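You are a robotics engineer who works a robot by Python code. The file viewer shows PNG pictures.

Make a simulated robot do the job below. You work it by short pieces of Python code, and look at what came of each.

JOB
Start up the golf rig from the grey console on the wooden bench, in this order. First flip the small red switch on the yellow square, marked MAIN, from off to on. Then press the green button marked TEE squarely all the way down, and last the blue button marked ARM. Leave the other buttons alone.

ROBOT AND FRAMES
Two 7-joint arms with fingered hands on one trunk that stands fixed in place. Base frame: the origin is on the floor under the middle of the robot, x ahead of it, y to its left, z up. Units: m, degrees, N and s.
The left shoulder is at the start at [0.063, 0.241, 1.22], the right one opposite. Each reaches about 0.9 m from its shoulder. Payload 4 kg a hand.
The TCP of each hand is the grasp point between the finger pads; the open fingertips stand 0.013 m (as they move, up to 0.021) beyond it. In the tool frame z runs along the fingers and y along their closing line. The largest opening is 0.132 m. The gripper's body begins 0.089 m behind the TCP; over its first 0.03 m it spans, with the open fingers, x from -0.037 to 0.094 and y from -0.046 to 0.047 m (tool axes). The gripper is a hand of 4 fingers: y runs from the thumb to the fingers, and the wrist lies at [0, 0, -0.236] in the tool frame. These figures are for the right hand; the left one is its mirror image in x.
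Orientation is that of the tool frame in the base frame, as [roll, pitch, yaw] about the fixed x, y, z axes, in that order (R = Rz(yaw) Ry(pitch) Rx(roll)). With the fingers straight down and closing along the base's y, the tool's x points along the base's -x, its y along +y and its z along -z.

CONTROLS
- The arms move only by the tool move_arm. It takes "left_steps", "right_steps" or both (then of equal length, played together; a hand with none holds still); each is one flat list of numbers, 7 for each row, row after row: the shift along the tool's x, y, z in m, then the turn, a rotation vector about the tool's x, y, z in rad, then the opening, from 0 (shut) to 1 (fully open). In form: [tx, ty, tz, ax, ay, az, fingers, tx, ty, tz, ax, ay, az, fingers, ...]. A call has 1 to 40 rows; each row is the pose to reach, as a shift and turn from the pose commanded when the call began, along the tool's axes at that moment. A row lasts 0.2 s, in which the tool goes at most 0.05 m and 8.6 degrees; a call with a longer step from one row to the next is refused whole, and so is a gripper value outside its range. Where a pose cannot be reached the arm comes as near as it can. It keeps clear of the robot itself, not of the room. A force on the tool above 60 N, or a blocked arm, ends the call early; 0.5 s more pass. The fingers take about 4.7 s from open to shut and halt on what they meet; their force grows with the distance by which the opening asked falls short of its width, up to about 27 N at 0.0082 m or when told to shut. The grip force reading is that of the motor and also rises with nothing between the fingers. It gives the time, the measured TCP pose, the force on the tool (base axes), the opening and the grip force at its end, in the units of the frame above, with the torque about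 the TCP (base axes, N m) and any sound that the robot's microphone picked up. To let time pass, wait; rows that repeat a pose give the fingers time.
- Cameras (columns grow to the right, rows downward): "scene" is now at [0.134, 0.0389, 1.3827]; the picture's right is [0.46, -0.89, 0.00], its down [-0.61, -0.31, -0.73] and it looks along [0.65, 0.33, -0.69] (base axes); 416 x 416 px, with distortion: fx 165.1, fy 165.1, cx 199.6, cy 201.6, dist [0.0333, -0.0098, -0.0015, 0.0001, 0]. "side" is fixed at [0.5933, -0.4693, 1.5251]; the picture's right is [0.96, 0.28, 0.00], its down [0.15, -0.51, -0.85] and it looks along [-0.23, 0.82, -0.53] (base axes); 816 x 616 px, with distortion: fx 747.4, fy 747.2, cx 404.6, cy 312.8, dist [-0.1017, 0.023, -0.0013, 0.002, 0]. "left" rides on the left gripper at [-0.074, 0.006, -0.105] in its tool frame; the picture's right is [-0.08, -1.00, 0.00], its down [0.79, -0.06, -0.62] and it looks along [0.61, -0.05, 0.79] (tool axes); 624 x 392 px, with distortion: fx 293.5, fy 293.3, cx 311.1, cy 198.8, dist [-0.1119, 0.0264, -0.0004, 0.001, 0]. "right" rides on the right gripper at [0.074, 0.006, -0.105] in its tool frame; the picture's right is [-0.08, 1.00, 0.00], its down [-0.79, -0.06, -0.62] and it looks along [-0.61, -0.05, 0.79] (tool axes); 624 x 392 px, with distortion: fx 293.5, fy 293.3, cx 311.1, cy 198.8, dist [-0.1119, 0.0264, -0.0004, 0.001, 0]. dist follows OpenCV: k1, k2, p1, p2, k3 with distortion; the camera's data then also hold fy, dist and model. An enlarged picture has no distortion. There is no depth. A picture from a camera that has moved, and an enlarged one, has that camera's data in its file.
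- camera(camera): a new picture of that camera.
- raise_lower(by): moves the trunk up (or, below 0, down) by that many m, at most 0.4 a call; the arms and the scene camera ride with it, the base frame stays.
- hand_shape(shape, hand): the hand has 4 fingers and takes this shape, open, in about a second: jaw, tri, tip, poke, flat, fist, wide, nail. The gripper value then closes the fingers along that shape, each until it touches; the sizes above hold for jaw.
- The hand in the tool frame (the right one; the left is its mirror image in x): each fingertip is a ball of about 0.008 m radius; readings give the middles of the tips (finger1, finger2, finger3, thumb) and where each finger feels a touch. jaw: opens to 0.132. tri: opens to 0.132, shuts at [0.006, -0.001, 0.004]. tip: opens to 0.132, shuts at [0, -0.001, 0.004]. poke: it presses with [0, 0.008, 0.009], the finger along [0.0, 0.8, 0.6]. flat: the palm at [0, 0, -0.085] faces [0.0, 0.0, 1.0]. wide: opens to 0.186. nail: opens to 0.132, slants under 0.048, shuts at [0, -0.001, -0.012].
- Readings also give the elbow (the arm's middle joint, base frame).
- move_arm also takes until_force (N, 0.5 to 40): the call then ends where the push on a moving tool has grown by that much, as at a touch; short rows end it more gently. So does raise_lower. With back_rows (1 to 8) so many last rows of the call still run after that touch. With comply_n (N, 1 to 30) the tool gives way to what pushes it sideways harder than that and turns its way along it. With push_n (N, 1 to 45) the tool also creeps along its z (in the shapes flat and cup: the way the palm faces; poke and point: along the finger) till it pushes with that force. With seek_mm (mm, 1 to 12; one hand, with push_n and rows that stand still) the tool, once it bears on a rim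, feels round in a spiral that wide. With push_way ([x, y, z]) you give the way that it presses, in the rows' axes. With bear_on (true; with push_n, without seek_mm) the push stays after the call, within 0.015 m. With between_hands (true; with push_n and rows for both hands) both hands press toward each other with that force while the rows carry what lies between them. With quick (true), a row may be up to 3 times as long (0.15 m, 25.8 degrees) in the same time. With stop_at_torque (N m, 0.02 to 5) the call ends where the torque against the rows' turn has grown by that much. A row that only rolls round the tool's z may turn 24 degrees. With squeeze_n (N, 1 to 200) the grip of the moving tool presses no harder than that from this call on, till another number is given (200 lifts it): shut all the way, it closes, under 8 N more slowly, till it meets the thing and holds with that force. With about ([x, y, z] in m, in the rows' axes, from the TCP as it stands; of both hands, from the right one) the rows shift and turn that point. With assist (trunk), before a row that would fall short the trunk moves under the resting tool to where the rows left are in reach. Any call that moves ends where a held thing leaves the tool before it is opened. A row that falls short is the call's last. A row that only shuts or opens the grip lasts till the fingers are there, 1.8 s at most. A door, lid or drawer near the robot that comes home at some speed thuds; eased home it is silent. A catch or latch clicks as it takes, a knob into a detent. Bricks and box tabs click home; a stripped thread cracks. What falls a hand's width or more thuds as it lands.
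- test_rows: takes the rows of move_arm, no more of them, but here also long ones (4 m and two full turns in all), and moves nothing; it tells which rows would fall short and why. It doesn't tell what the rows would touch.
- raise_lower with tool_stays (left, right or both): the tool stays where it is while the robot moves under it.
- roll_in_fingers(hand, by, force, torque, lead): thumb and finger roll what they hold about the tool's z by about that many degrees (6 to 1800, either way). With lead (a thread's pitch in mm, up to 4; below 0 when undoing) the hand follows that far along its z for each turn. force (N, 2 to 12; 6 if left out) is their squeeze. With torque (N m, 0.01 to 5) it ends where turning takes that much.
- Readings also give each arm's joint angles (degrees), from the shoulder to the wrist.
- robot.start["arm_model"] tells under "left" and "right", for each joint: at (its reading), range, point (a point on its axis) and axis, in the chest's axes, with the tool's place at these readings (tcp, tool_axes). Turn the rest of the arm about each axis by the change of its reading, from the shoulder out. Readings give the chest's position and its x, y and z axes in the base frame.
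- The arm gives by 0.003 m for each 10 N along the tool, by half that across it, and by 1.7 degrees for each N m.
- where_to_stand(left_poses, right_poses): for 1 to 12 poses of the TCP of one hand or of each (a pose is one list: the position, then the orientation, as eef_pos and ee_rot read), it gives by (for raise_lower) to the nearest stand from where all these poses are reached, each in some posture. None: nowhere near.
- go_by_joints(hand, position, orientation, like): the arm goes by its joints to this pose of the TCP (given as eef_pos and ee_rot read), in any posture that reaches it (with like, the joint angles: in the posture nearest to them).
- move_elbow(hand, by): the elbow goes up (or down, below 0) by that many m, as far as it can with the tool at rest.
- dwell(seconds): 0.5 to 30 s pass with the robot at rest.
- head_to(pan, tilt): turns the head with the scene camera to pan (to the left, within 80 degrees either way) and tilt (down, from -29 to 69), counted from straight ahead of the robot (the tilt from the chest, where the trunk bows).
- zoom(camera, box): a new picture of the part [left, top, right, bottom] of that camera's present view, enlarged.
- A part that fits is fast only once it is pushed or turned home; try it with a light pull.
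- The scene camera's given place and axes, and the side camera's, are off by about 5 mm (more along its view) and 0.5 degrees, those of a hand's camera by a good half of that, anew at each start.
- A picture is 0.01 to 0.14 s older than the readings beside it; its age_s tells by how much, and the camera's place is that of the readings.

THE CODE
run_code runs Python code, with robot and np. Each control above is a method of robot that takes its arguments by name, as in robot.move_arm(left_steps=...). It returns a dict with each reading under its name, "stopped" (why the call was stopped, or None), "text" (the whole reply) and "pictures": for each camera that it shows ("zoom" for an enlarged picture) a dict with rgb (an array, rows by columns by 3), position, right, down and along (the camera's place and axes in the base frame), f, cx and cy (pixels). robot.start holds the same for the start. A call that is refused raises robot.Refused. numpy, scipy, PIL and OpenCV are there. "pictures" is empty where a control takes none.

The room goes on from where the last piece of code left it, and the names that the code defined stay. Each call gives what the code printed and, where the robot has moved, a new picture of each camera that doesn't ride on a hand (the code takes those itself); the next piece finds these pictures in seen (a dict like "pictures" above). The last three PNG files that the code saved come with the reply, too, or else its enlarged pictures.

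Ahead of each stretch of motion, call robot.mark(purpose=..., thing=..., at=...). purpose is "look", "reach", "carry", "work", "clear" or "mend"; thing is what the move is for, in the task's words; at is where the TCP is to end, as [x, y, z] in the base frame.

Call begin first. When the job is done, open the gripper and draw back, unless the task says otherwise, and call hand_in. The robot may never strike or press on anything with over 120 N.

Request:
begin()

```text
The code runs in /workdir/runs/start0.
time_s: 0.0
left_eef_pos: [0.361, 0.2859, 1.2344]
left_ee_rot: [-180.0, 0.0, 180.0]
left_contact_force: [-0.5, -0.5, 0.2]
left_moment: [-0.05, 0.02, 0.02]
left_grip_width: 0.1318
left_grip_force: 0.0
left_shape: jaw
left_fingertips: [[-0.0228, 0.0741, 0.0047], [-0.0001, 0.0741, 0.0049], [0.0229, 0.0734, 0.0053], [0.0, -0.0755, 0.0039]]
left_joint angles: [157.4, 58.8, 60.1, 117.9, 129.6, 100.6, -35.7]
left_elbow: [0.1612, 0.521, 1.394]
right_eef_pos: [0.5235, -0.0874, 1.2807]
right_ee_rot: [179.9, 0.0, -180.0]
right_contact_force: [-0.7, 0.0, 0.0]
right_moment: [0.02, 0.0, -0.01]
right_grip_width: 0.1318
right_grip_force: 0.0
right_shape: jaw
right_fingertips: [[0.0225, 0.0737, 0.0052], [0.0004, 0.0743, 0.0054], [-0.023, 0.0739, 0.0054], [0.0, -0.0748, 0.0043]]
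right_joint angles: [146.9, 11.6, 51.9, 72.1, 145.9, 91.2, 132.1]
right_elbow: [0.2798, -0.2865, 1.4842]
trunk travel left (down, up): [-0.232, 0.119]
chest position: [0.0432, 0.0008, 1.2212]
chest axes: [[0.9988, 0.0, -0.0495], [0.0, 1.0, 0.0], [0.0495, 0.0, 0.9988]]
head pan, tilt: [27.2, 43.5]
at 0 s; pictures: scene, side
```

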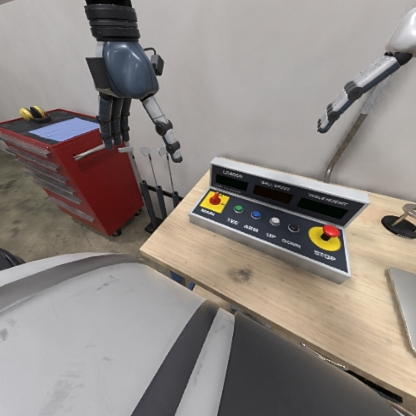

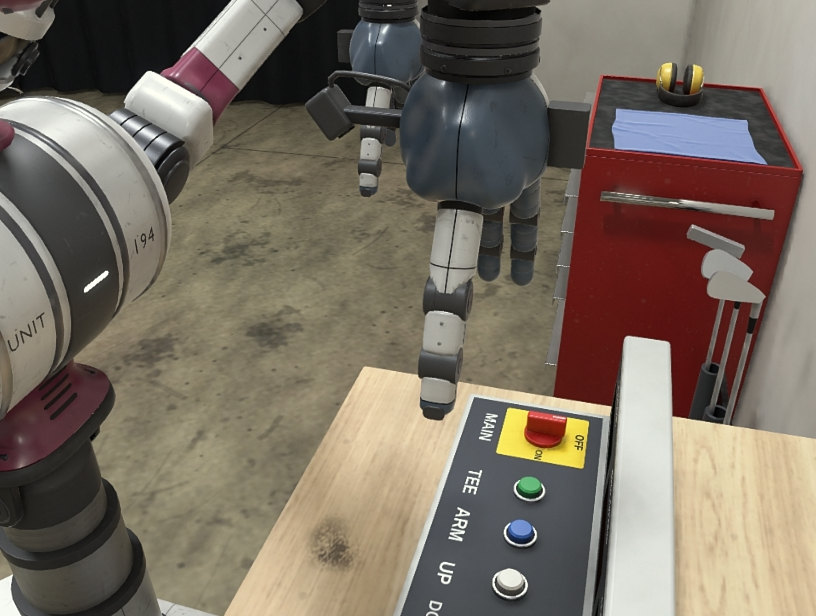

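```python
from PIL import Image
print(robot.start.keys())
print(robot.start['arm_model'])
for k,v in robot.start['pictures'].items():
    print(k,{a:b for a,b in v.items() if a!='rgb'})
z1=robot.zoom(camera='side',box=[470,380,620,500])
z2=robot.zoom(camera='scene',box=[185,165,265,245])
z3=robot.zoom(camera='side',box=[400,340,700,616])
for z in (z1,z2,z3):
    print({a:b for a,b in z['pictures']['zoom'].items() if a!='rgb'}, z['pictures']['zoom']['rgb'].shape)
```

```text
dict_keys(['stopped', 'text', 'time_s', 'left_eef_pos', 'left_ee_rot', 'left_contact_force', 'left_moment', 'left_grip_width', 'left_grip_force', 'left_shape', 'left_fingertips', 'left_joint angles', 'left_elbow', 'right_eef_pos', 'right_ee_rot', 'right_contact_force', 'right_moment', 'right_grip_width', 'right_grip_force', 'right_shape', 'right_fingertips', 'right_joint angles', 'right_elbow', 'trunk travel left (down, up)', 'chest position', 'chest axes', 'head pan, tilt', 'pictures', 'arm_model'])
{'left': {'at': [157.45, 58.8, 60.12, 117.92, 129.65, 100.6, -35.75], 'range': [[-66.0, 170.0], [-23.0, 147.0], [-147.0, 147.0], [2.0, 144.0], [-164.0, 164.0], [-115.0, 115.0], [-172.0, 172.0]], 'point': [[0.02, 0.1702, 0.0], [0.02, 0.2412, 0.0], [0.0405, 0.3292, 0.0493], [0.1108, 0.5211, 0.1792], [0.1841, 0.4568, 0.2207], [0.3057, 0.285, 0.2664], [0.3085, 0.285, 0.2115]], 'axis': [[0.0, -1.0, 0.0], [-0.9235, 0.0, 0.3835], [-0.1987, -0.8553, -0.4785], [0.6374, 0.2581, -0.726], [-0.5648, 0.7975, -0.2124], [0.8103, 0.5846, 0.0403], [-0.0497, 0.0, 0.9988]], 'slides': [False, False, False, False, False, False, False], 'tcp': [0.3175, 0.285, 0.0304], 'tool_axes': [[-0.9988, -0.0005, -0.0497], [-0.0005, 1.0, 0.0], [0.0497, 0.0, -0.9988]]}, 'right': {'at': [146.95, 11.58, 51.89, 72.08, 145.92, 91.19, 132.11], 'range':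 [[-66.0, 170.0], [-23.0, 147.0], [-147.0, 147.0], [2.0, 144.0], [-164.0, 164.0], [-115.0, 115.0], [-172.0, 172.0]], 'point': [[0.02, -0.1702, 0.0], [0.02, -0.2412, 0.0], [0.075, -0.2619, 0.0845], [0.2218, -0.2866, 0.2756], [0.3064, -0.2316, 0.3072], [0.4655, -0.0869, 0.3197], [0.4682, -0.0868, 0.2648]], 'axis': [[0.0, -1.0, 0.0], [0.8382, 0.0, -0.5454], [0.5343, -0.2007, 0.8211], [-0.5919, 0.6047, 0.533], [0.7386, 0.6717, 0.0582], [-0.6711, 0.7407, -0.0316], [0.049, 0.0018, -0.9988]], 'slides': [False, False, False, False, False, False, False], 'tcp': [0.4771, -0.0865, 0.0836], 'tool_axes': [[-0.9988, -0.0017, -0.049], [-0.0018, 1.0, 0.0017], [0.049, 0.0018, -0.9988]]}}
scene {'position': array([0.134 , 0.0389, 1.3827]), 'right': array([ 0.4566, -0.8897,  0.    ]), 'down': array([-0.612 , -0.3141, -0.7259]), 'along': array([ 0.6458,  0.3314, -0.6878]), 'f': 165.1, 'cx': 199.6, 'cy': 201.6, 'fy': 165.1, 'dist': array([ 0.0333, -0.0098, -0.0015,  0.0001,  0.    ]), 'model': 'radial', 'age_s': 0.095}
right {'position': array([ 0.4499, -0.0801,  1.3846]), 'right': array([7.590e-02, 9.971e-01, 4.000e-04]), 'down': array([ 0.7855, -0.0601,  0.6161]), 'along': array([ 0.6143, -0.0465, -0.7877]), 'f': 293.5, 'cx': 311.1, 'cy': 198.8, 'fy': 293.3, 'dist': array([-0.1119,  0.0264, -0.0004,  0.001 ,  0.    ]), 'model': 'radial', 'age_s': 0.102}
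left {'position': array([0.4353, 0.2904, 1.3409]), 'right': array([ 0.0783, -0.997 ,  0.001 ]), 'down': array([-0.7849, -0.061 ,  0.6167]), 'along': array([-0.6147, -0.049 , -0.7873]), 'f': 293.5, 'cx': 311.1, 'cy': 198.8, 'fy': 293.3, 'dist': array([-0.1119,  0.0264, -0.0004,  0.001 ,  0.    ]), 'model': 'radial', 'age_s': 0.099}
side {'position': array([ 0.5933, -0.4693,  1.5251]), 'right': array([0.9613, 0.2754, 0.    ]), 'down': array([ 0.1452, -0.5068, -0.8498]), 'along': array([-0.2341,  0.8169, -0.5271]), 'f': 747.4, 'cx': 404.6, 'cy': 312.8, 'fy': 747.2, 'dist': array([-0.1017,  0.023 , -0.0013,  0.002 ,  0.    ]), 'model': 'radial', 'age_s': 0.11}
{'position': array([ 0.5933, -0.4693,  1.5251]), 'right': array([0.9613, 0.2754, 0.    ]), 'down': array([ 0.1452, -0.5068, -0.8498]), 'along': array([-0.2341,  0.8169, -0.5271]), 'f': 3725.4, 'cx': -299.2, 'cy': -335.7, 'age_s': 0.11} (612, 816, 3)
{'position': array([0.134 , 0.0389, 1.3827]), 'right': array([ 0.4566, -0.8897,  0.    ]), 'down': array([-0.612 , -0.3141, -0.7259]), 'along': array([ 0.6458,  0.3314, -0.6878]), 'f': 860.4, 'cx': 76.2, 'cy': 189.9, 'age_s': 0.095} (416, 416, 3)
{'position': array([ 0.5933, -0.4693,  1.5251]), 'right': array([0.9613, 0.2754, 0.    ]), 'down': array([ 0.1452, -0.5068, -0.8498]), 'along': array([-0.2341,  0.8169, -0.5271]), 'f': 1597.7, 'cx': 87.7, 'cy': -58.3, 'age_s': 0.11} (612, 816, 3)
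at 0 s; pictures: 002_zoom.png, 003_zoom.png, 004_zoom.png
```

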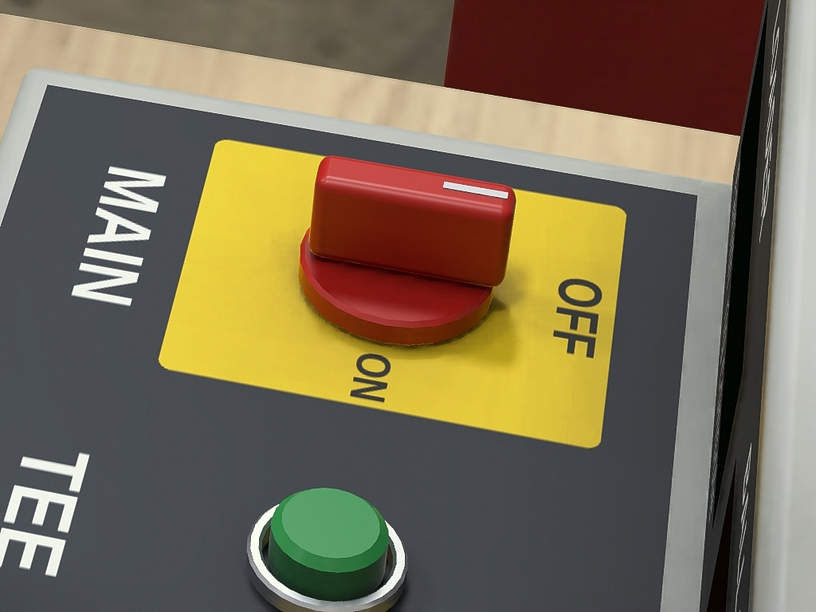

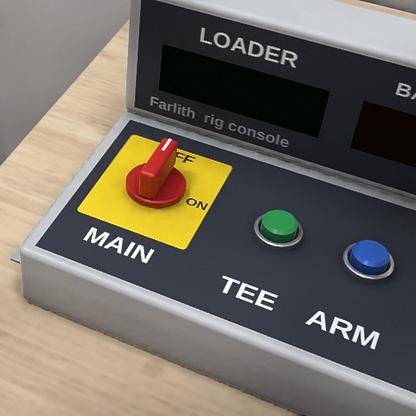

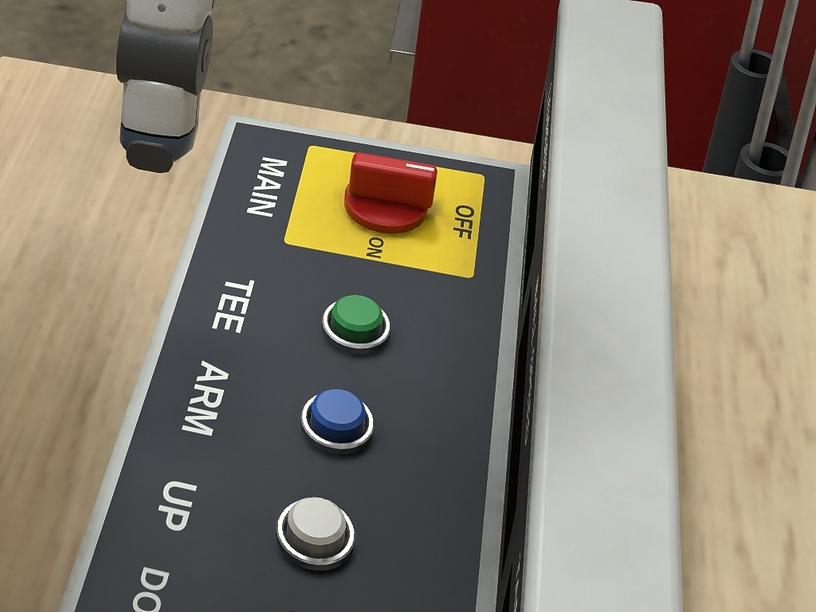

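```python
Z1=z1['pictures']['zoom'];Z2=z2['pictures']['zoom'];Z3=z3['pictures']['zoom']
r=robot.camera(camera='right')
R0=r['pictures']['right']
Image.fromarray(R0['rgb']).save('r0.png')
z4=robot.zoom(camera='scene',box=[180,130,380,330]);Z4=z4['pictures']['zoom']
Image.fromarray(Z4['rgb']).resize((1248,1248),Image.LANCZOS).save('z4.png')
Image.fromarray(Z2['rgb']).resize((1248,1248),Image.LANCZOS).save('z2.png')
```

```text
at 0 s; pictures: r0.png, z4.png, z2.png
```

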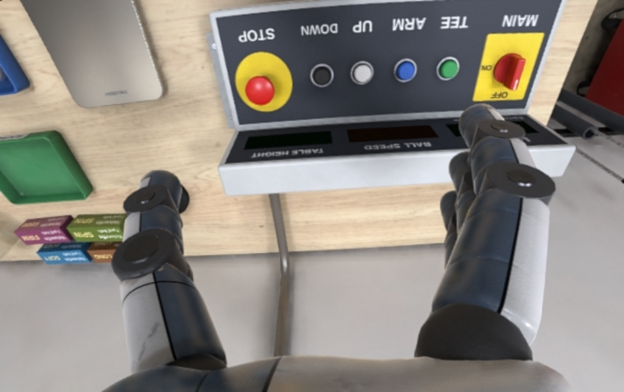

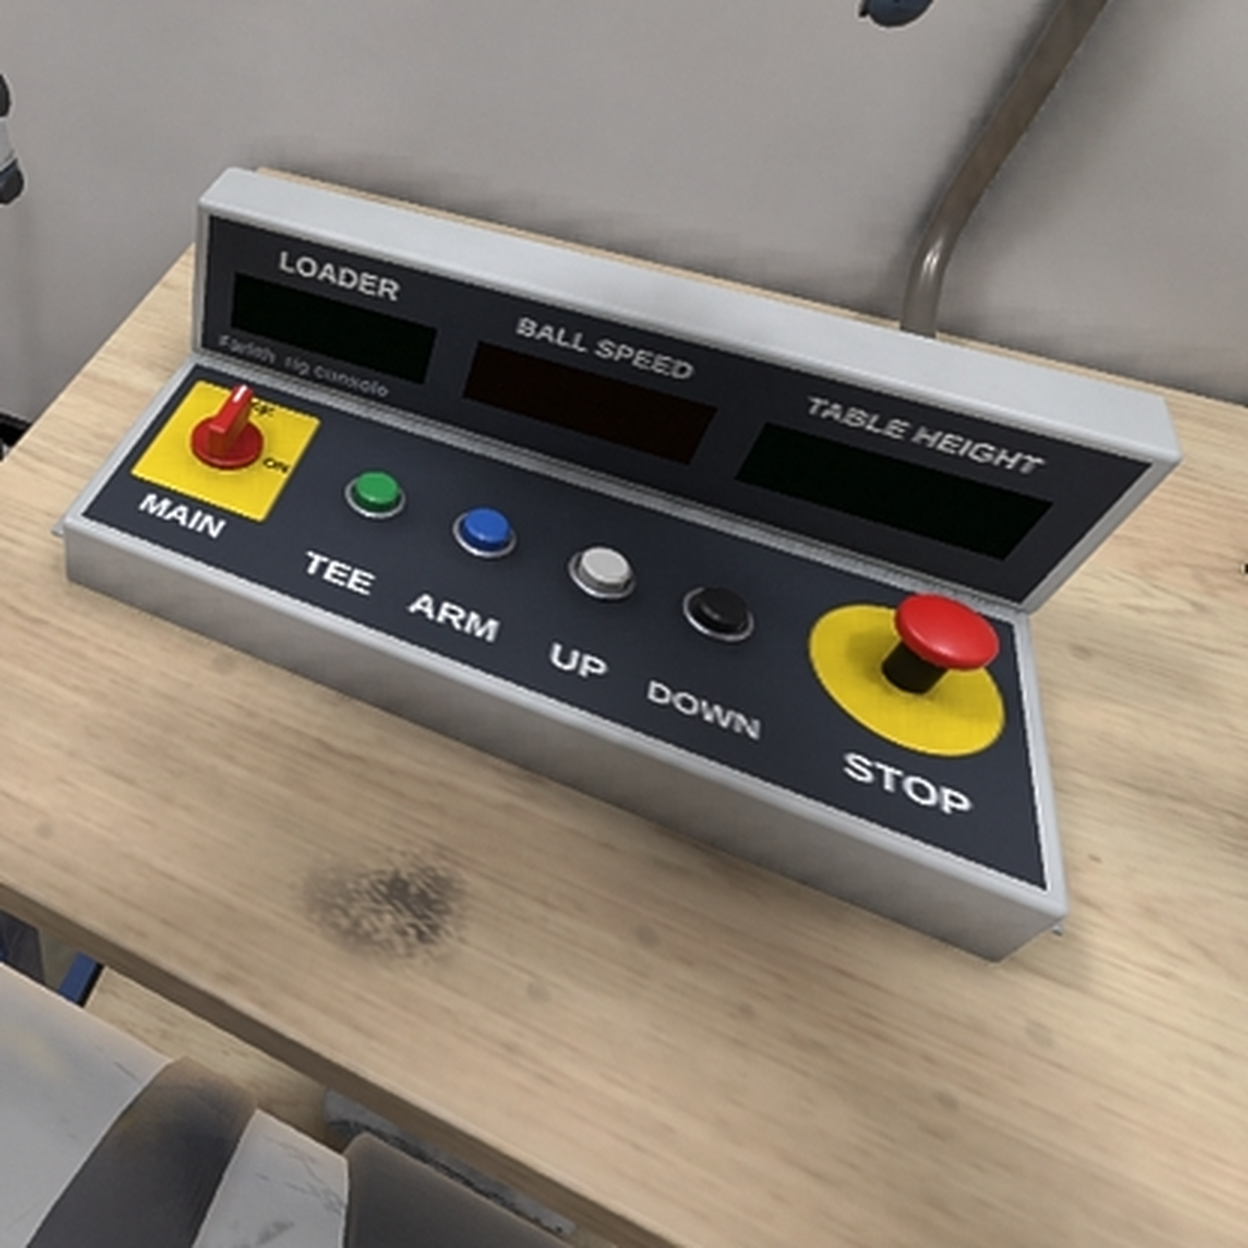

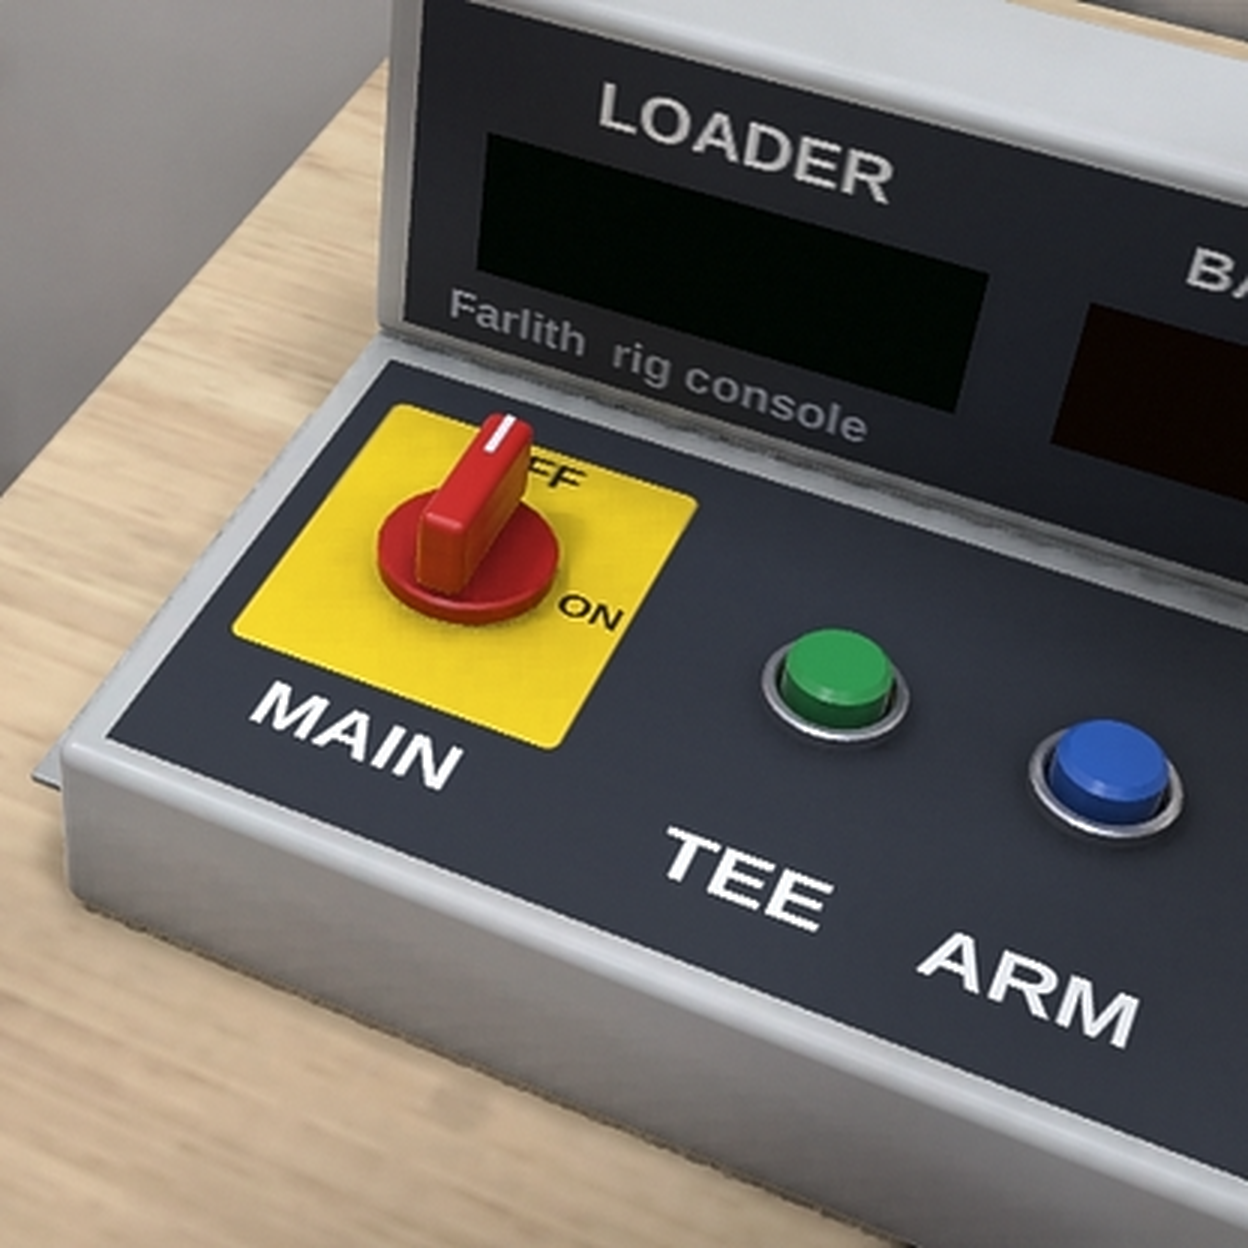

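```python
z5=robot.zoom(camera='right',box=[380,0,570,120]);Z5=z5['pictures']['zoom']
print({a:b for a,b in Z5.items() if a!='rgb'},Z5['rgb'].shape)
Image.fromarray(Z5['rgb']).resize((Z5['rgb'].shape[1]*2,Z5['rgb'].shape[0]*2),Image.LANCZOS).save('z5.png')
z6=robot.zoom(camera='right',box=[195,0,595,250]);Z6=z6['pictures']['zoom']
Image.fromarray(Z6['rgb']).resize((Z6['rgb'].shape[1]*2,Z6['rgb'].shape[0]*2),Image.LANCZOS).save('z6.png')
```

```text
{'position': array([ 0.4499, -0.0801,  1.3846]), 'right': array([7.590e-02, 9.971e-01, 4.000e-04]), 'down': array([ 0.7855, -0.0601,  0.6161]), 'along': array([ 0.6143, -0.0465, -0.7877]), 'f': 798.3, 'cx': -176.7, 'cy': 605.5, 'age_s': 0.102} (388, 624, 3)
at 0 s; pictures: z5.png, z6.png
```

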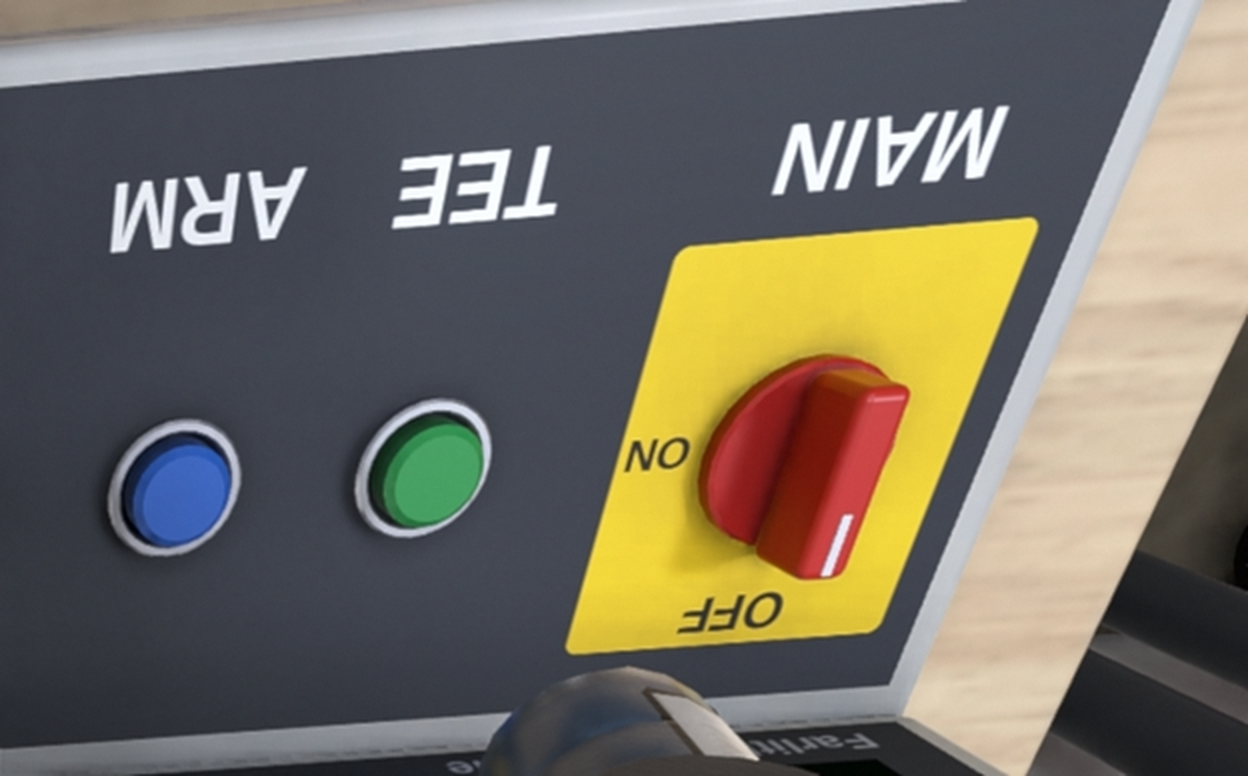

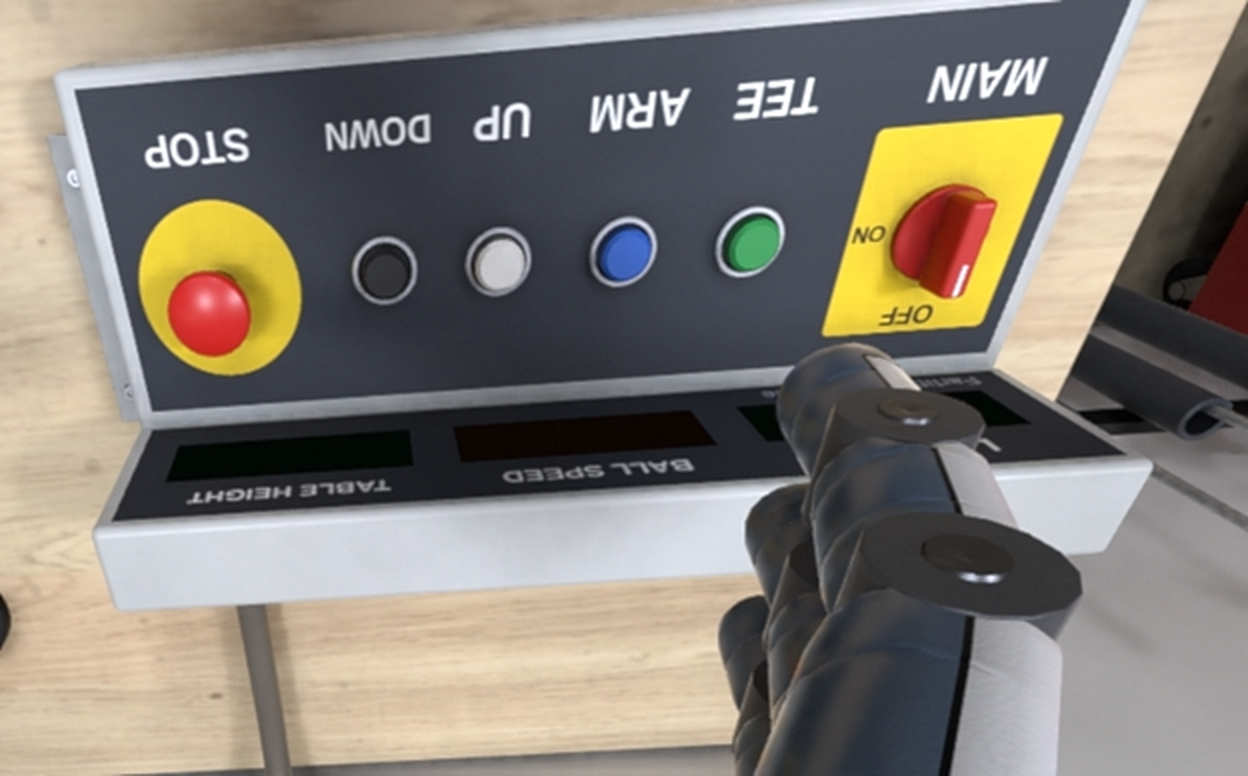

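```python
def ray(P,uv,s=1):
    u=(uv[0]+0.5)/s-0.5; v=(uv[1]+0.5)/s-0.5
    d=P['along']+P['right']*(u-P['cx'])/P['f']+P['down']*(v-P['cy'])/P['f']
    return np.array(P['position']),d/np.linalg.norm(d)
def tri(rs):
    A=np.zeros((3,3));b=np.zeros(3)
    for o,d in rs:
        M=np.eye(3)-np.outer(d,d);A+=M;b+=M@o
    p=np.linalg.solve(A,b)
    return p,[round(1000*np.linalg.norm(np.cross(p-o,d)),1) for o,d in rs]
np.set_printoptions(precision=4,suppress=True)
obs={
'yFL':[(Z1,(217,138),1),(Z2,(229,632),3),(Z5,(1041,216),2)],
'yBL':[(Z1,(628,207),1),(Z2,(395,402),3),(Z5,(877,632),2)],
'yBR':[(Z1,(601,449),1),(Z2,(700,498),3),(Z5,(563,656),2)],
'yFR':[(Z1,(157,366),1),(Z2,(555,752),3),(Z5,(678,247),2)],
'wi':[(Z1,(444,185),1),(Z2,(491,450),3),(Z5,(846,516),2)],
'wo':[(Z1,(508,194),1),(Z2,(509,416),3),(Z5,(827,576),2)],
'green':[(Z1,(328,523),1),(Z2,(838,660),3),(Z5,(432,474),2)],
'blue':[(Z3,(338,409),1),(Z2,(1112,754),3),(Z5,(180,494),2)],
'white':[(Z3,(317,518),1),(Z4,(605,565),3),(Z6,(499,265),2)],
'pBL':[(Z1,(697,195),1),(Z2,(390,360),3),(Z5,(889,685),2)],
'pFL':[(Z1,(47,85),1),(Z2,(106,738),3)],
'pFR':[(Z4,(1047,890),3),(Z6,(76,90),2)],
'pBR':[(Z4,(1017,625),3),(Z6,(153,411),2)],
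'dTL':[(Z4,(210,215),3),(Z6,(1122,455),2)],
'dTR':[(Z4,(1150,463),3),(Z6,(113,520),2)],
'stop':[(Z4,(947,628),3),(Z6,(209,315),2)],
}
pts={}
for k,o in obs.items():
    rs=[ray(*a) for a in o]
    p,e=tri(rs);pts[k]=p
    print(k,p,e, *( [tri([rs[0],rs[1]])[0],tri([rs[0],rs[2]])[0],tri([rs[1],rs[2]])[0]] if len(rs)==3 else []))
Pp=np.array([pts[k] for k in ['yFL','yBL','yBR','yFR','pBL','pFL','pFR','pBR']])
u,s,vt=np.linalg.svd(Pp-Pp.mean(0));print(vt,s)
```

```text
yFL [0.5192 0.2368 0.955 ] [np.float64(2.2), np.float64(1.8), np.float64(1.1)] [0.5186 0.2371 0.9553] [0.5195 0.2319 0.9611] [0.5202 0.2376 0.9518]
yBL [0.6152 0.2378 0.9543] [np.float64(3.1), np.float64(2.1), np.float64(1.2)] [0.6152 0.2384 0.9545] [0.6149 0.2347 0.9587] [0.6157 0.2378 0.9516]
yBR [0.6152 0.1547 0.9547] [np.float64(2.6), np.float64(2.2), np.float64(0.4)] [0.6154 0.1549 0.9548] [0.6154 0.1542 0.9569] [0.6151 0.1543 0.9531]
yFR [0.5191 0.1548 0.9547] [np.float64(1.9), np.float64(2.3), np.float64(0.8)] [0.5186 0.1547 0.9549] [0.5196 0.1529 0.9586] [0.5199 0.155  0.952 ]
wi [0.5741 0.1958 0.9858] [np.float64(2.5), np.float64(2.0), np.float64(0.7)] [0.574  0.1961 0.9859] [0.5742 0.1935 0.9896] [0.5746 0.1958 0.9835]
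wo [0.5882 0.197  0.9853] [np.float64(2.6), np.float64(2.0), np.float64(0.8)] [0.588  0.1974 0.9855] [0.5881 0.1945 0.9892] [0.5888 0.1971 0.9829]
green [0.5625 0.1042 0.9672] [np.float64(2.0), np.float64(1.4), np.float64(0.7)] [0.5626 0.1047 0.9672] [0.5626 0.103  0.9699] [0.5627 0.104  0.9655]
blue [0.5629 0.0428 0.9658] [np.float64(1.2), np.float64(1.4), np.float64(0.5)] [0.5631 0.0425 0.9658] [0.5632 0.0435 0.9658] [0.5624 0.0424 0.9657]
white [ 0.5628 -0.0184  0.9648] [np.float64(1.8), np.float64(2.2), np.float64(0.5)] [ 0.5628 -0.0187  0.9649] [ 0.5633 -0.0176  0.9655] [ 0.5626 -0.0189  0.9638]
pBL [0.6303 0.2463 0.9545] [np.float64(3.2), np.float64(2.2), np.float64(1.0)] [0.6305 0.2468 0.9547] [0.6301 0.2442 0.9581] [0.6304 0.2461 0.9523]
pFL [0.4754 0.2461 0.9555] [np.float64(1.7), np.float64(1.7)]
pFR [ 0.4763 -0.2107  0.9511] [np.float64(3.4), np.float64(3.4)]
pBR [ 0.6279 -0.2106  0.9533] [np.float64(3.8), np.float64(3.8)]
dTL [0.6385 0.2452 1.0583] [np.float64(0.7), np.float64(0.7)]
dTR [ 0.6346 -0.2087  1.0608] [np.float64(2.8), np.float64(2.8)]
stop [ 0.5669 -0.1605  0.9916] [np.float64(2.4), np.float64(2.4)]
[[ 0.023   0.9997  0.006 ]
 [-0.9997  0.023  -0.0017]
 [ 0.0018  0.0059 -1.    ]] [0.5284 0.1817 0.0019]
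at 0 s; pictures: none, as the robot has not moved
```

```python
import cv2
from scipy.optimize import least_squares
from scipy.spatial.transform import Rotation as Rot
def camid(P):
    p=P['position']
    return 0 if abs(p[0]-0.5933)<1e-3 else 1 if abs(p[0]-0.134)<1e-3 else 2
def adj(P,d):
    Q=dict(P);R=Rot.from_rotvec(d[3:]).as_matrix()
    Q['position']=np.array(P['position'])+d[:3]
    for k in('right','down','along'):Q[k]=R@P[k]
    return Q
def proj(P,X,s=1):
    X=np.atleast_2d(X)-P['position']
    z=X@P['along']
    uv=np.stack([X@P['right']/z*P['f']+P['cx'],X@P['down']/z*P['f']+P['cy']],1)
    return (uv+0.5)*s-0.5
keys=list(obs)
def res(x):
    D=x[:18].reshape(3,6);X=x[18:].reshape(-1,3);r=[]
    for k,p in zip(keys,X):
        for P,uv,s in obs[k]:
            Q=adj(P,D[camid(P)])
            r+=list((proj(Q,p,s)[0]-uv)/2.0)
    for i,w in enumerate([1,1,0.55]):
        r+=list(D[i,:3]/(0.004*w))+list(D[i,3:]/(np.radians(0.35)*w))
    return np.array(r)
sol=least_squares(res,np.r_[np.zeros(18),np.concatenate([pts[k] for k in keys])])
D=sol.x[:18].reshape(3,6);X=dict(zip(keys,sol.x[18:].reshape(-1,3)))
print(D,sol.cost)
for k in keys:print(k,X[k])
A1,A2,A5=adj(Z1,D[0]),adj(Z2,D[1]),adj(Z5,D[2])
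def onz(P,uv,z,s=1):
    o,d=ray(P,uv,s);return o+d*(z-o[2])/d[2]
zt=(X['wi'][2]+X['wo'][2])/2; zp=np.mean([X[k][2] for k in keys[:4]])
print(zt,zp)
for uv in [(326,156),(318,178),(512,183),(508,206)]:print('top',onz(A1,uv,zt-0.0005))
for uv in [(872,398),(908,392),(806,577),(842,577)]:print('top5',onz(A5,uv,zt-0.0005,2))
for uv in [(424,516),(460,526),(495,414),(530,424)]:print('top2',onz(A2,uv,zt-0.0005,3))
def overlay(P,s,curves,name):
    im=cv2.resize(P['rgb'],None,fx=s,fy=s,interpolation=cv2.INTER_CUBIC).copy()
    for c in curves:
        cv2.polylines(im,[np.round(proj(P,c,s)*16).astype(np.int32)],True,(0,255,255),1,cv2.LINE_AA,4)
    Image.fromarray(im).save(name)
def circ(c,r):
    t=np.linspace(0,2*np.pi,60);return np.stack([c[0]+r*np.cos(t),c[1]+r*np.sin(t),c[2]+0*t],1)
def rect(x0,x1,y0,y1,z):return np.array([[x0,y0,z],[x1,y0,z],[x1,y1,z],[x0,y1,z]])
yc=np.mean([X[k] for k in keys[:4]],0);print('yellow centre',yc)
cx,cy=yc[:2]
cur=[circ([cx,cy,zp],0.022),circ([cx,cy,zp+0.007],0.022),rect(cx-0.022,cx+0.022,cy-0.006,cy+0.006,zt),rect(cx-0.022,cx+0.022,cy-0.006,cy+0.006,zp+0.007)]
overlay(A1,1.5,cur,'o1.png');overlay(A2,3,cur,'o2.png');overlay(A5,2,cur,'o5.png')
```

```text
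[[ 0.0015 -0.0002 -0.0026 -0.0043  0.0033 -0.0046]
 [-0.0003 -0.0003 -0.0033  0.0072  0.0007  0.004 ]
 [-0.0004  0.0001  0.0018 -0.0013 -0.0009 -0.0003]] 9.130039381971928
yFL [0.5218 0.2432 0.9456]
yBL [0.6195 0.2444 0.9445]
yBR [0.6193 0.1599 0.9451]
yFR [0.5215 0.1597 0.9456]
wi [0.5776 0.2016 0.9768]
wo [0.5919 0.2028 0.9763]
green [0.5656 0.1084 0.9582]
blue [0.5658 0.046  0.9572]
white [ 0.5655 -0.0162  0.9564]
pBL [0.6349 0.2532 0.9446]
pFL [0.4781 0.2523 0.9458]
pFR [ 0.4781 -0.2111  0.9434]
pBR [ 0.6345 -0.2125  0.9419]
dTL [0.6426 0.2515 1.0525]
dTR [ 0.6424 -0.2112  1.0503]
stop [ 0.5712 -0.1608  0.9822]
0.976533482354023 0.9452119583442754
top [0.5505 0.2056 0.976 ]
top [0.5498 0.1974 0.976 ]
top [0.5923 0.2073 0.976 ]
top [0.5922 0.199  0.976 ]
top5 [0.5514 0.1984 0.976 ]
top5 [0.5507 0.2062 0.976 ]
top5 [0.5919 0.198  0.976 ]
top5 [0.5926 0.2069 0.976 ]
top2 [0.5495 0.2062 0.976 ]
top2 [0.5501 0.1973 0.976 ]
top2 [0.5911 0.206  0.976 ]
top2 [0.5915 0.197  0.976 ]
yellow centre [0.5705 0.2018 0.9452]
at 0 s; pictures: o1.png, o2.png, o5.png
```

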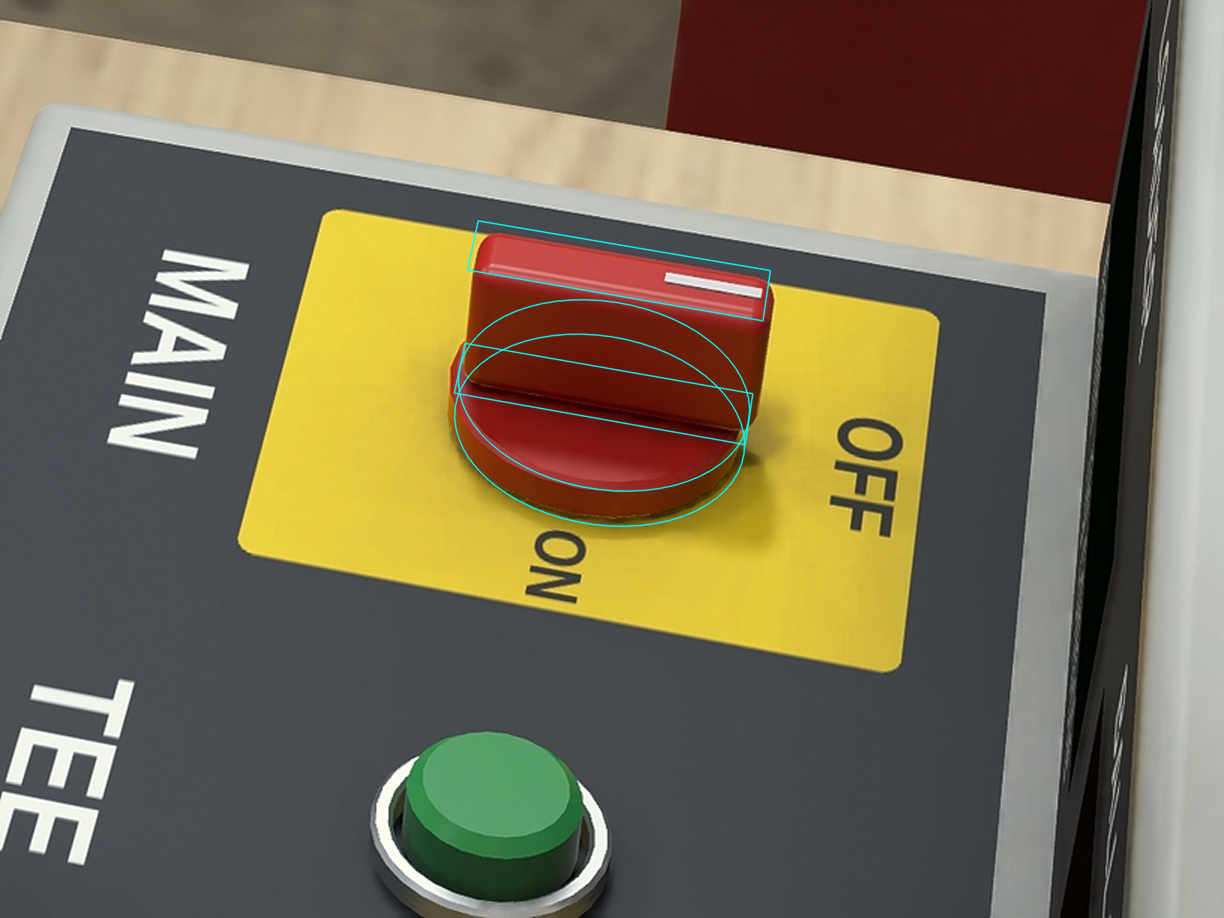

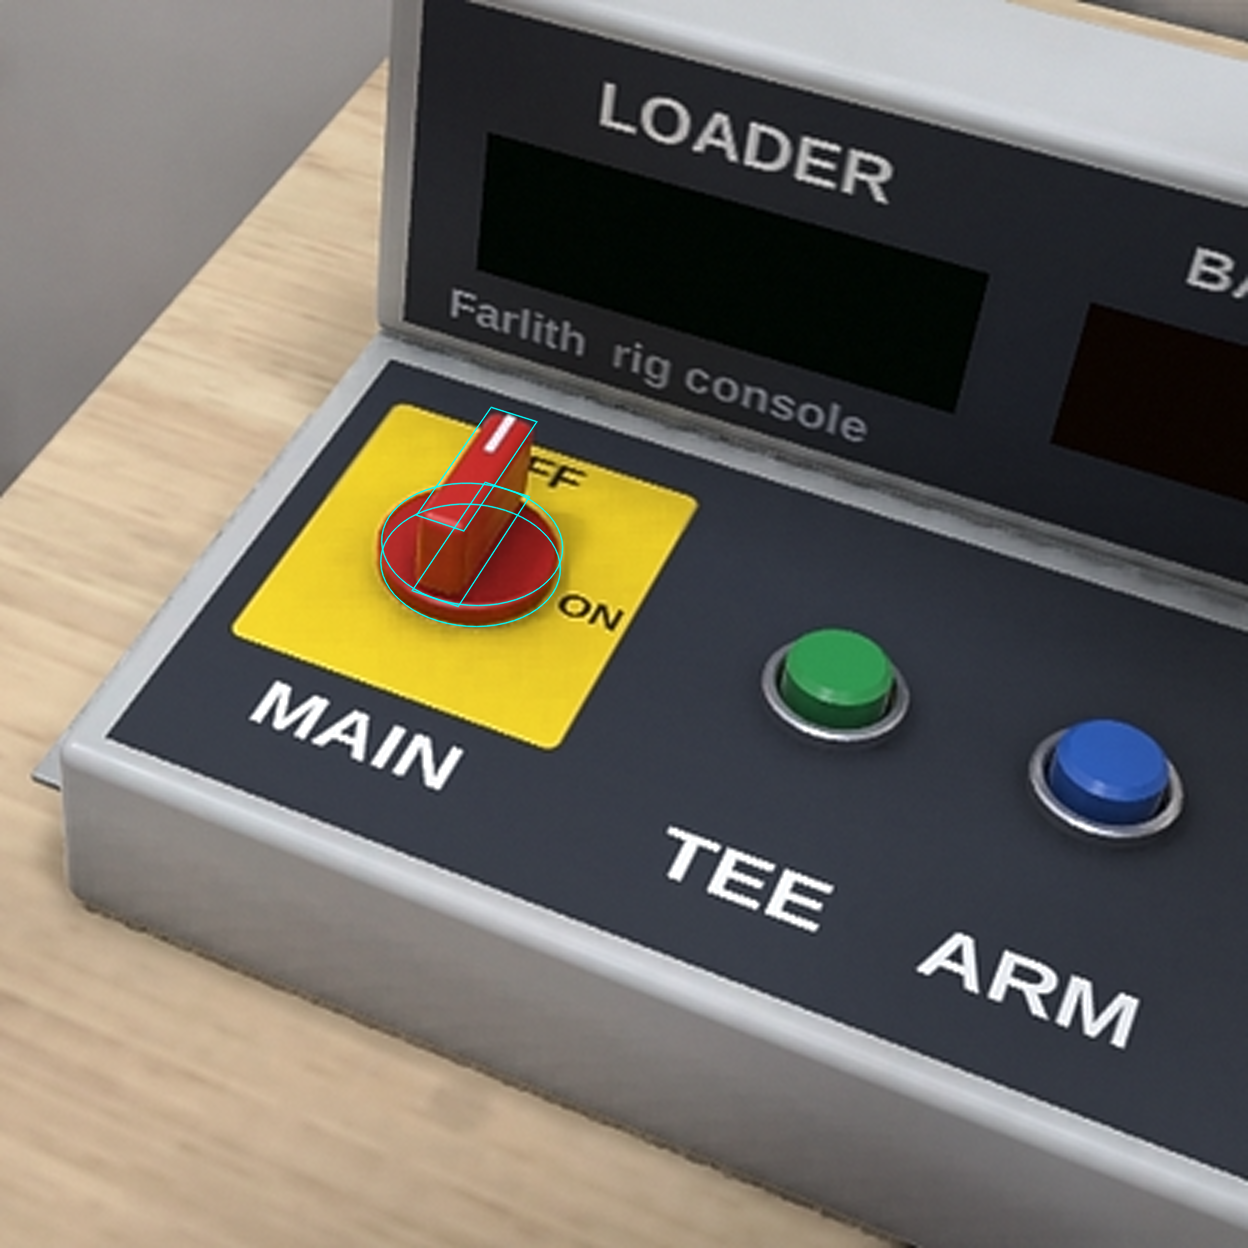

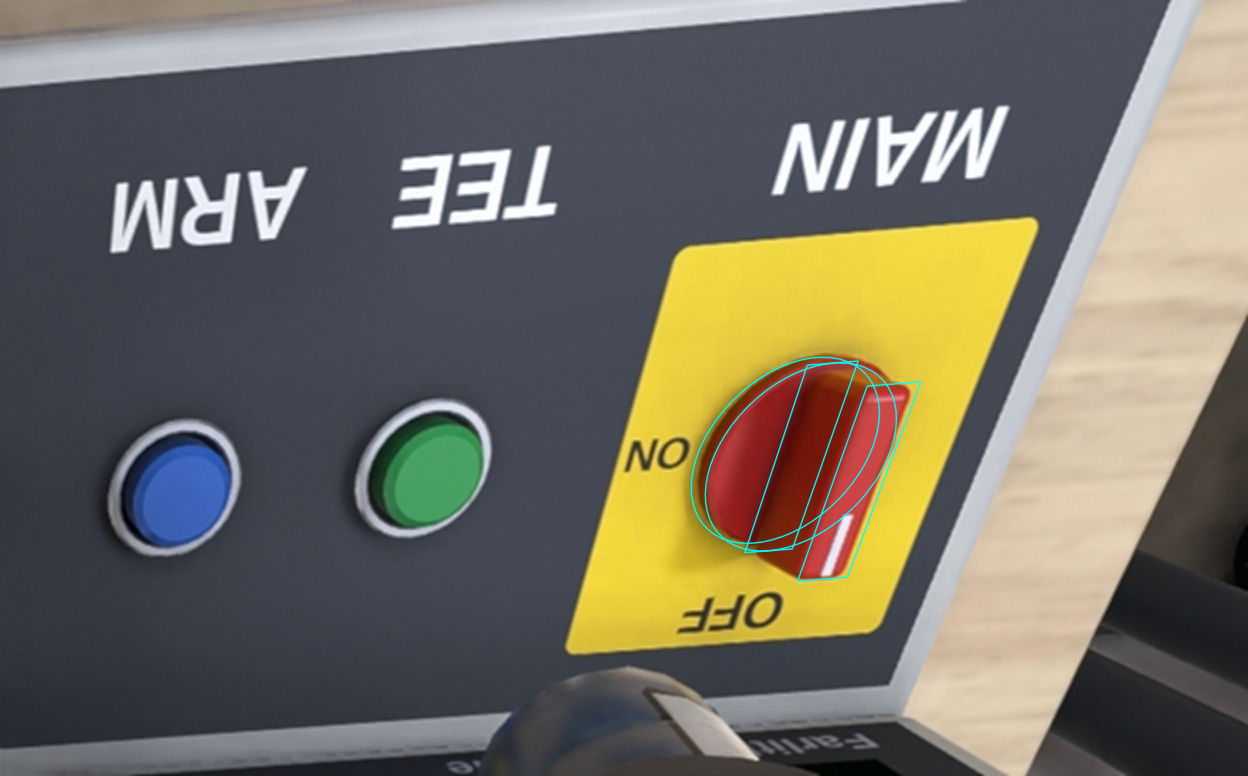

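```python
def Rof(e):return Rot.from_euler('xyz',e,degrees=True).as_matrix()
def eul(R):return Rot.from_matrix(R).as_euler('xyz',degrees=True)
Rdown=np.diag([-1.,1,-1])
def Ryaw(a):return Rot.from_euler('z',a,degrees=True).as_matrix()@Rdown
cmd={h:(np.array(robot.start[h+'_eef_pos']),Rof(robot.start[h+'_ee_rot'])) for h in('left','right')}
def rows(h,poses):
    p0,R0=cmd[h];out=[]
    for p,R,g in poses:
        out+=list(R0.T@(np.array(p)-p0))+list(Rot.from_matrix(R0.T@R).as_rotvec())+[g]
    return [float(v) for v in out]
K=np.array([0.568,0.2,0.969])
up=np.array([0,0,1.])
t=robot.test_rows(right_steps=rows('right',[(K+0.08*up,Ryaw(0),0.4),(K,Ryaw(0),0.4)]+[(K,Ryaw(-a),0.4) for a in (15,30,45,60,75,90,100)]))
print(t['text'])
p0=cmd['left'][0]
for sg in (1,-1):
    t=robot.test_rows(left_steps=rows('left',[(p0+(K+0.12*up-p0)*f,Ryaw(sg*179.9*f),0.4) for f in (0.25,0.5,0.75,1)]+[(K,Ryaw(sg*179.9),0.4)]+[(K,Ryaw(180-a),0.4) for a in (15,30,45,60,75,90,100)]))
    print(t['text'])
z=robot.zoom(camera='side',box=[280,60,620,440])
z=robot.zoom(camera='scene',box=[60,30,210,180])
```

```text
right hand would fall short: row 1, 2, 3, 4, 5, 6, 7, 8, 9 (row 1: the arm would meet the robot's body; short by 0.094 m and 0.0 degrees; no clear posture reaches the last pose from here; it does with the tool turned by [30.0, -5.0, 0.0] degrees about the base axes; with assist the robot looks for a place from which the rows are in reach)
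right fingertips at the last pose, as now bent (base frame): [[0.644, 0.211, 0.964], [0.64, 0.188, 0.964], [0.636, 0.166, 0.964], [0.494, 0.214, 0.965]]
every row is in reach
left fingertips at the last pose, as now bent (base frame): [[0.5, 0.235, 0.965], [0.496, 0.212, 0.965], [0.492, 0.189, 0.965], [0.643, 0.186, 0.966]]
left hand would fall short: row 4, 5, 6 (row 4: joint 7 at its end (1 is at the shoulder); short by 0.06 m and 40.0 degrees; another posture of the arm reaches the last pose; with assist the robot looks for a place from which the rows are in reach)
left fingertips at the last pose, as now bent (base frame): [[0.5, 0.235, 0.965], [0.496, 0.212, 0.965], [0.492, 0.189, 0.965], [0.643, 0.186, 0.966]]
at 0 s; pictures: scene, side, 012_zoom.png, 013_zoom.png
```

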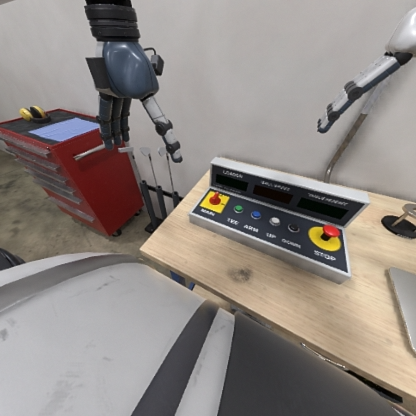

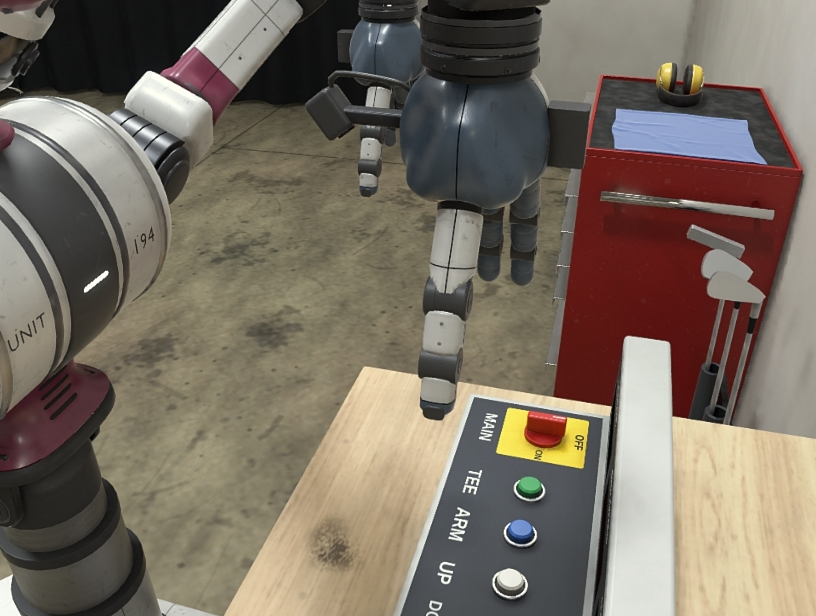

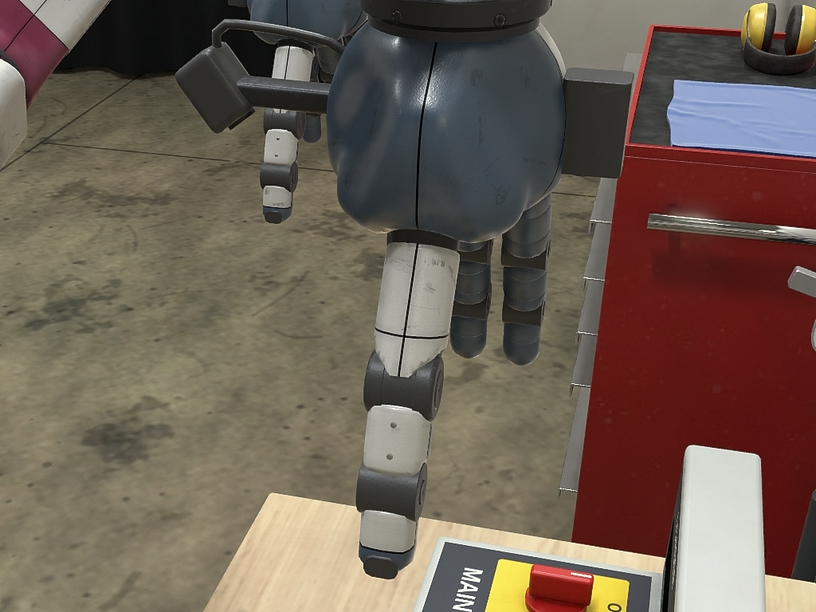

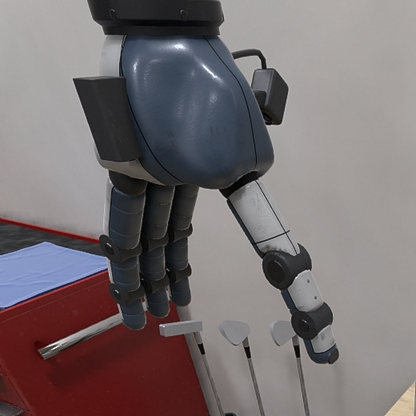

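```python
def prof(n,ramp=4):
    w=np.array([min(1,(i+1)/(ramp+1),(n-i)/(ramp+1)) for i in range(n)]);return np.cumsum(w)/w.sum()
def line(pa,Ra,pb,Rb,n,ga,gb,ramp=4):
    rv=Rot.from_matrix(Rb@Ra.T).as_rotvec()
    return [(pa+(pb-pa)*f,Rot.from_rotvec(rv*f).as_matrix()@Ra,ga+(gb-ga)*f) for f in prof(n,ramp)]
def go(h,poses,**kw):
    r=robot.move_arm(**{h+'_steps':rows(h,poses)},**kw)
    if r['stopped'] is None and not kw.get('push_n') and not kw.get('comply_n'): cmd[h]=(np.array(poses[-1][0]),poses[-1][1])
    else: cmd[h]=(np.array(r[h+'_eef_pos']),Rof(r[h+'_ee_rot']))
    print('\n'.join(l for l in r['text'].split('\n') if not l.startswith('right' if h=='left' else 'left')))
    return r
H=np.array([0.573,0.200,1.03])
path=line(*cmd['left'],H,Ryaw(179.9),26,1,0.33)
print(robot.test_rows(left_steps=rows('left',path))['text'])
robot.mark(purpose='reach',thing='red MAIN switch',at=[0.574,0.200,0.968])
r=go('left',path)
L1=robot.camera(camera='left')['pictures']['left']
Image.fromarray(L1['rgb']).resize((1248,784),Image.LANCZOS).save('l1.png')
rH=r
```

```text
every row is in reach
left fingertips at the last pose, as now bent (base frame): [[0.55, 0.125, 1.026], [0.573, 0.125, 1.026], [0.596, 0.125, 1.026], [0.574, 0.275, 1.027]]
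time_s: 5.7
left_eef_pos: [0.5744, 0.1984, 1.0316]
left_ee_rot: [-179.9, -0.2, -0.1]
left_contact_force: [0.3, -0.3, -0.3]
left_moment: [0.01, -0.03, -0.02]
left_grip_width: 0.0422
left_grip_force: 0.0
left_shape: jaw
left_fingertips: [[-0.0235, 0.0287, 0.0066], [-0.0002, 0.0299, 0.0064], [0.0226, 0.0289, 0.005], [0.0, -0.0312, 0.0042]]
left_joint angles: [135.1, 17.0, 27.6, 88.9, 141.4, 56.3, 121.7]
left_elbow: [0.3253, 0.3268, 1.4239]
left joints allow a turn about the tool's z of: [310.0, -60.0]
trunk travel left (down, up): [-0.232, 0.119]
chest position: [0.0431, 0.0008, 1.2212]
chest axes: [[0.9988, 0.0, -0.0495], [0.0, 1.0, 0.0], [0.0495, 0.0, 0.9988]]
head pan, tilt: [27.2, 43.5]
at 6 s; pictures: scene, side, l1.png
```

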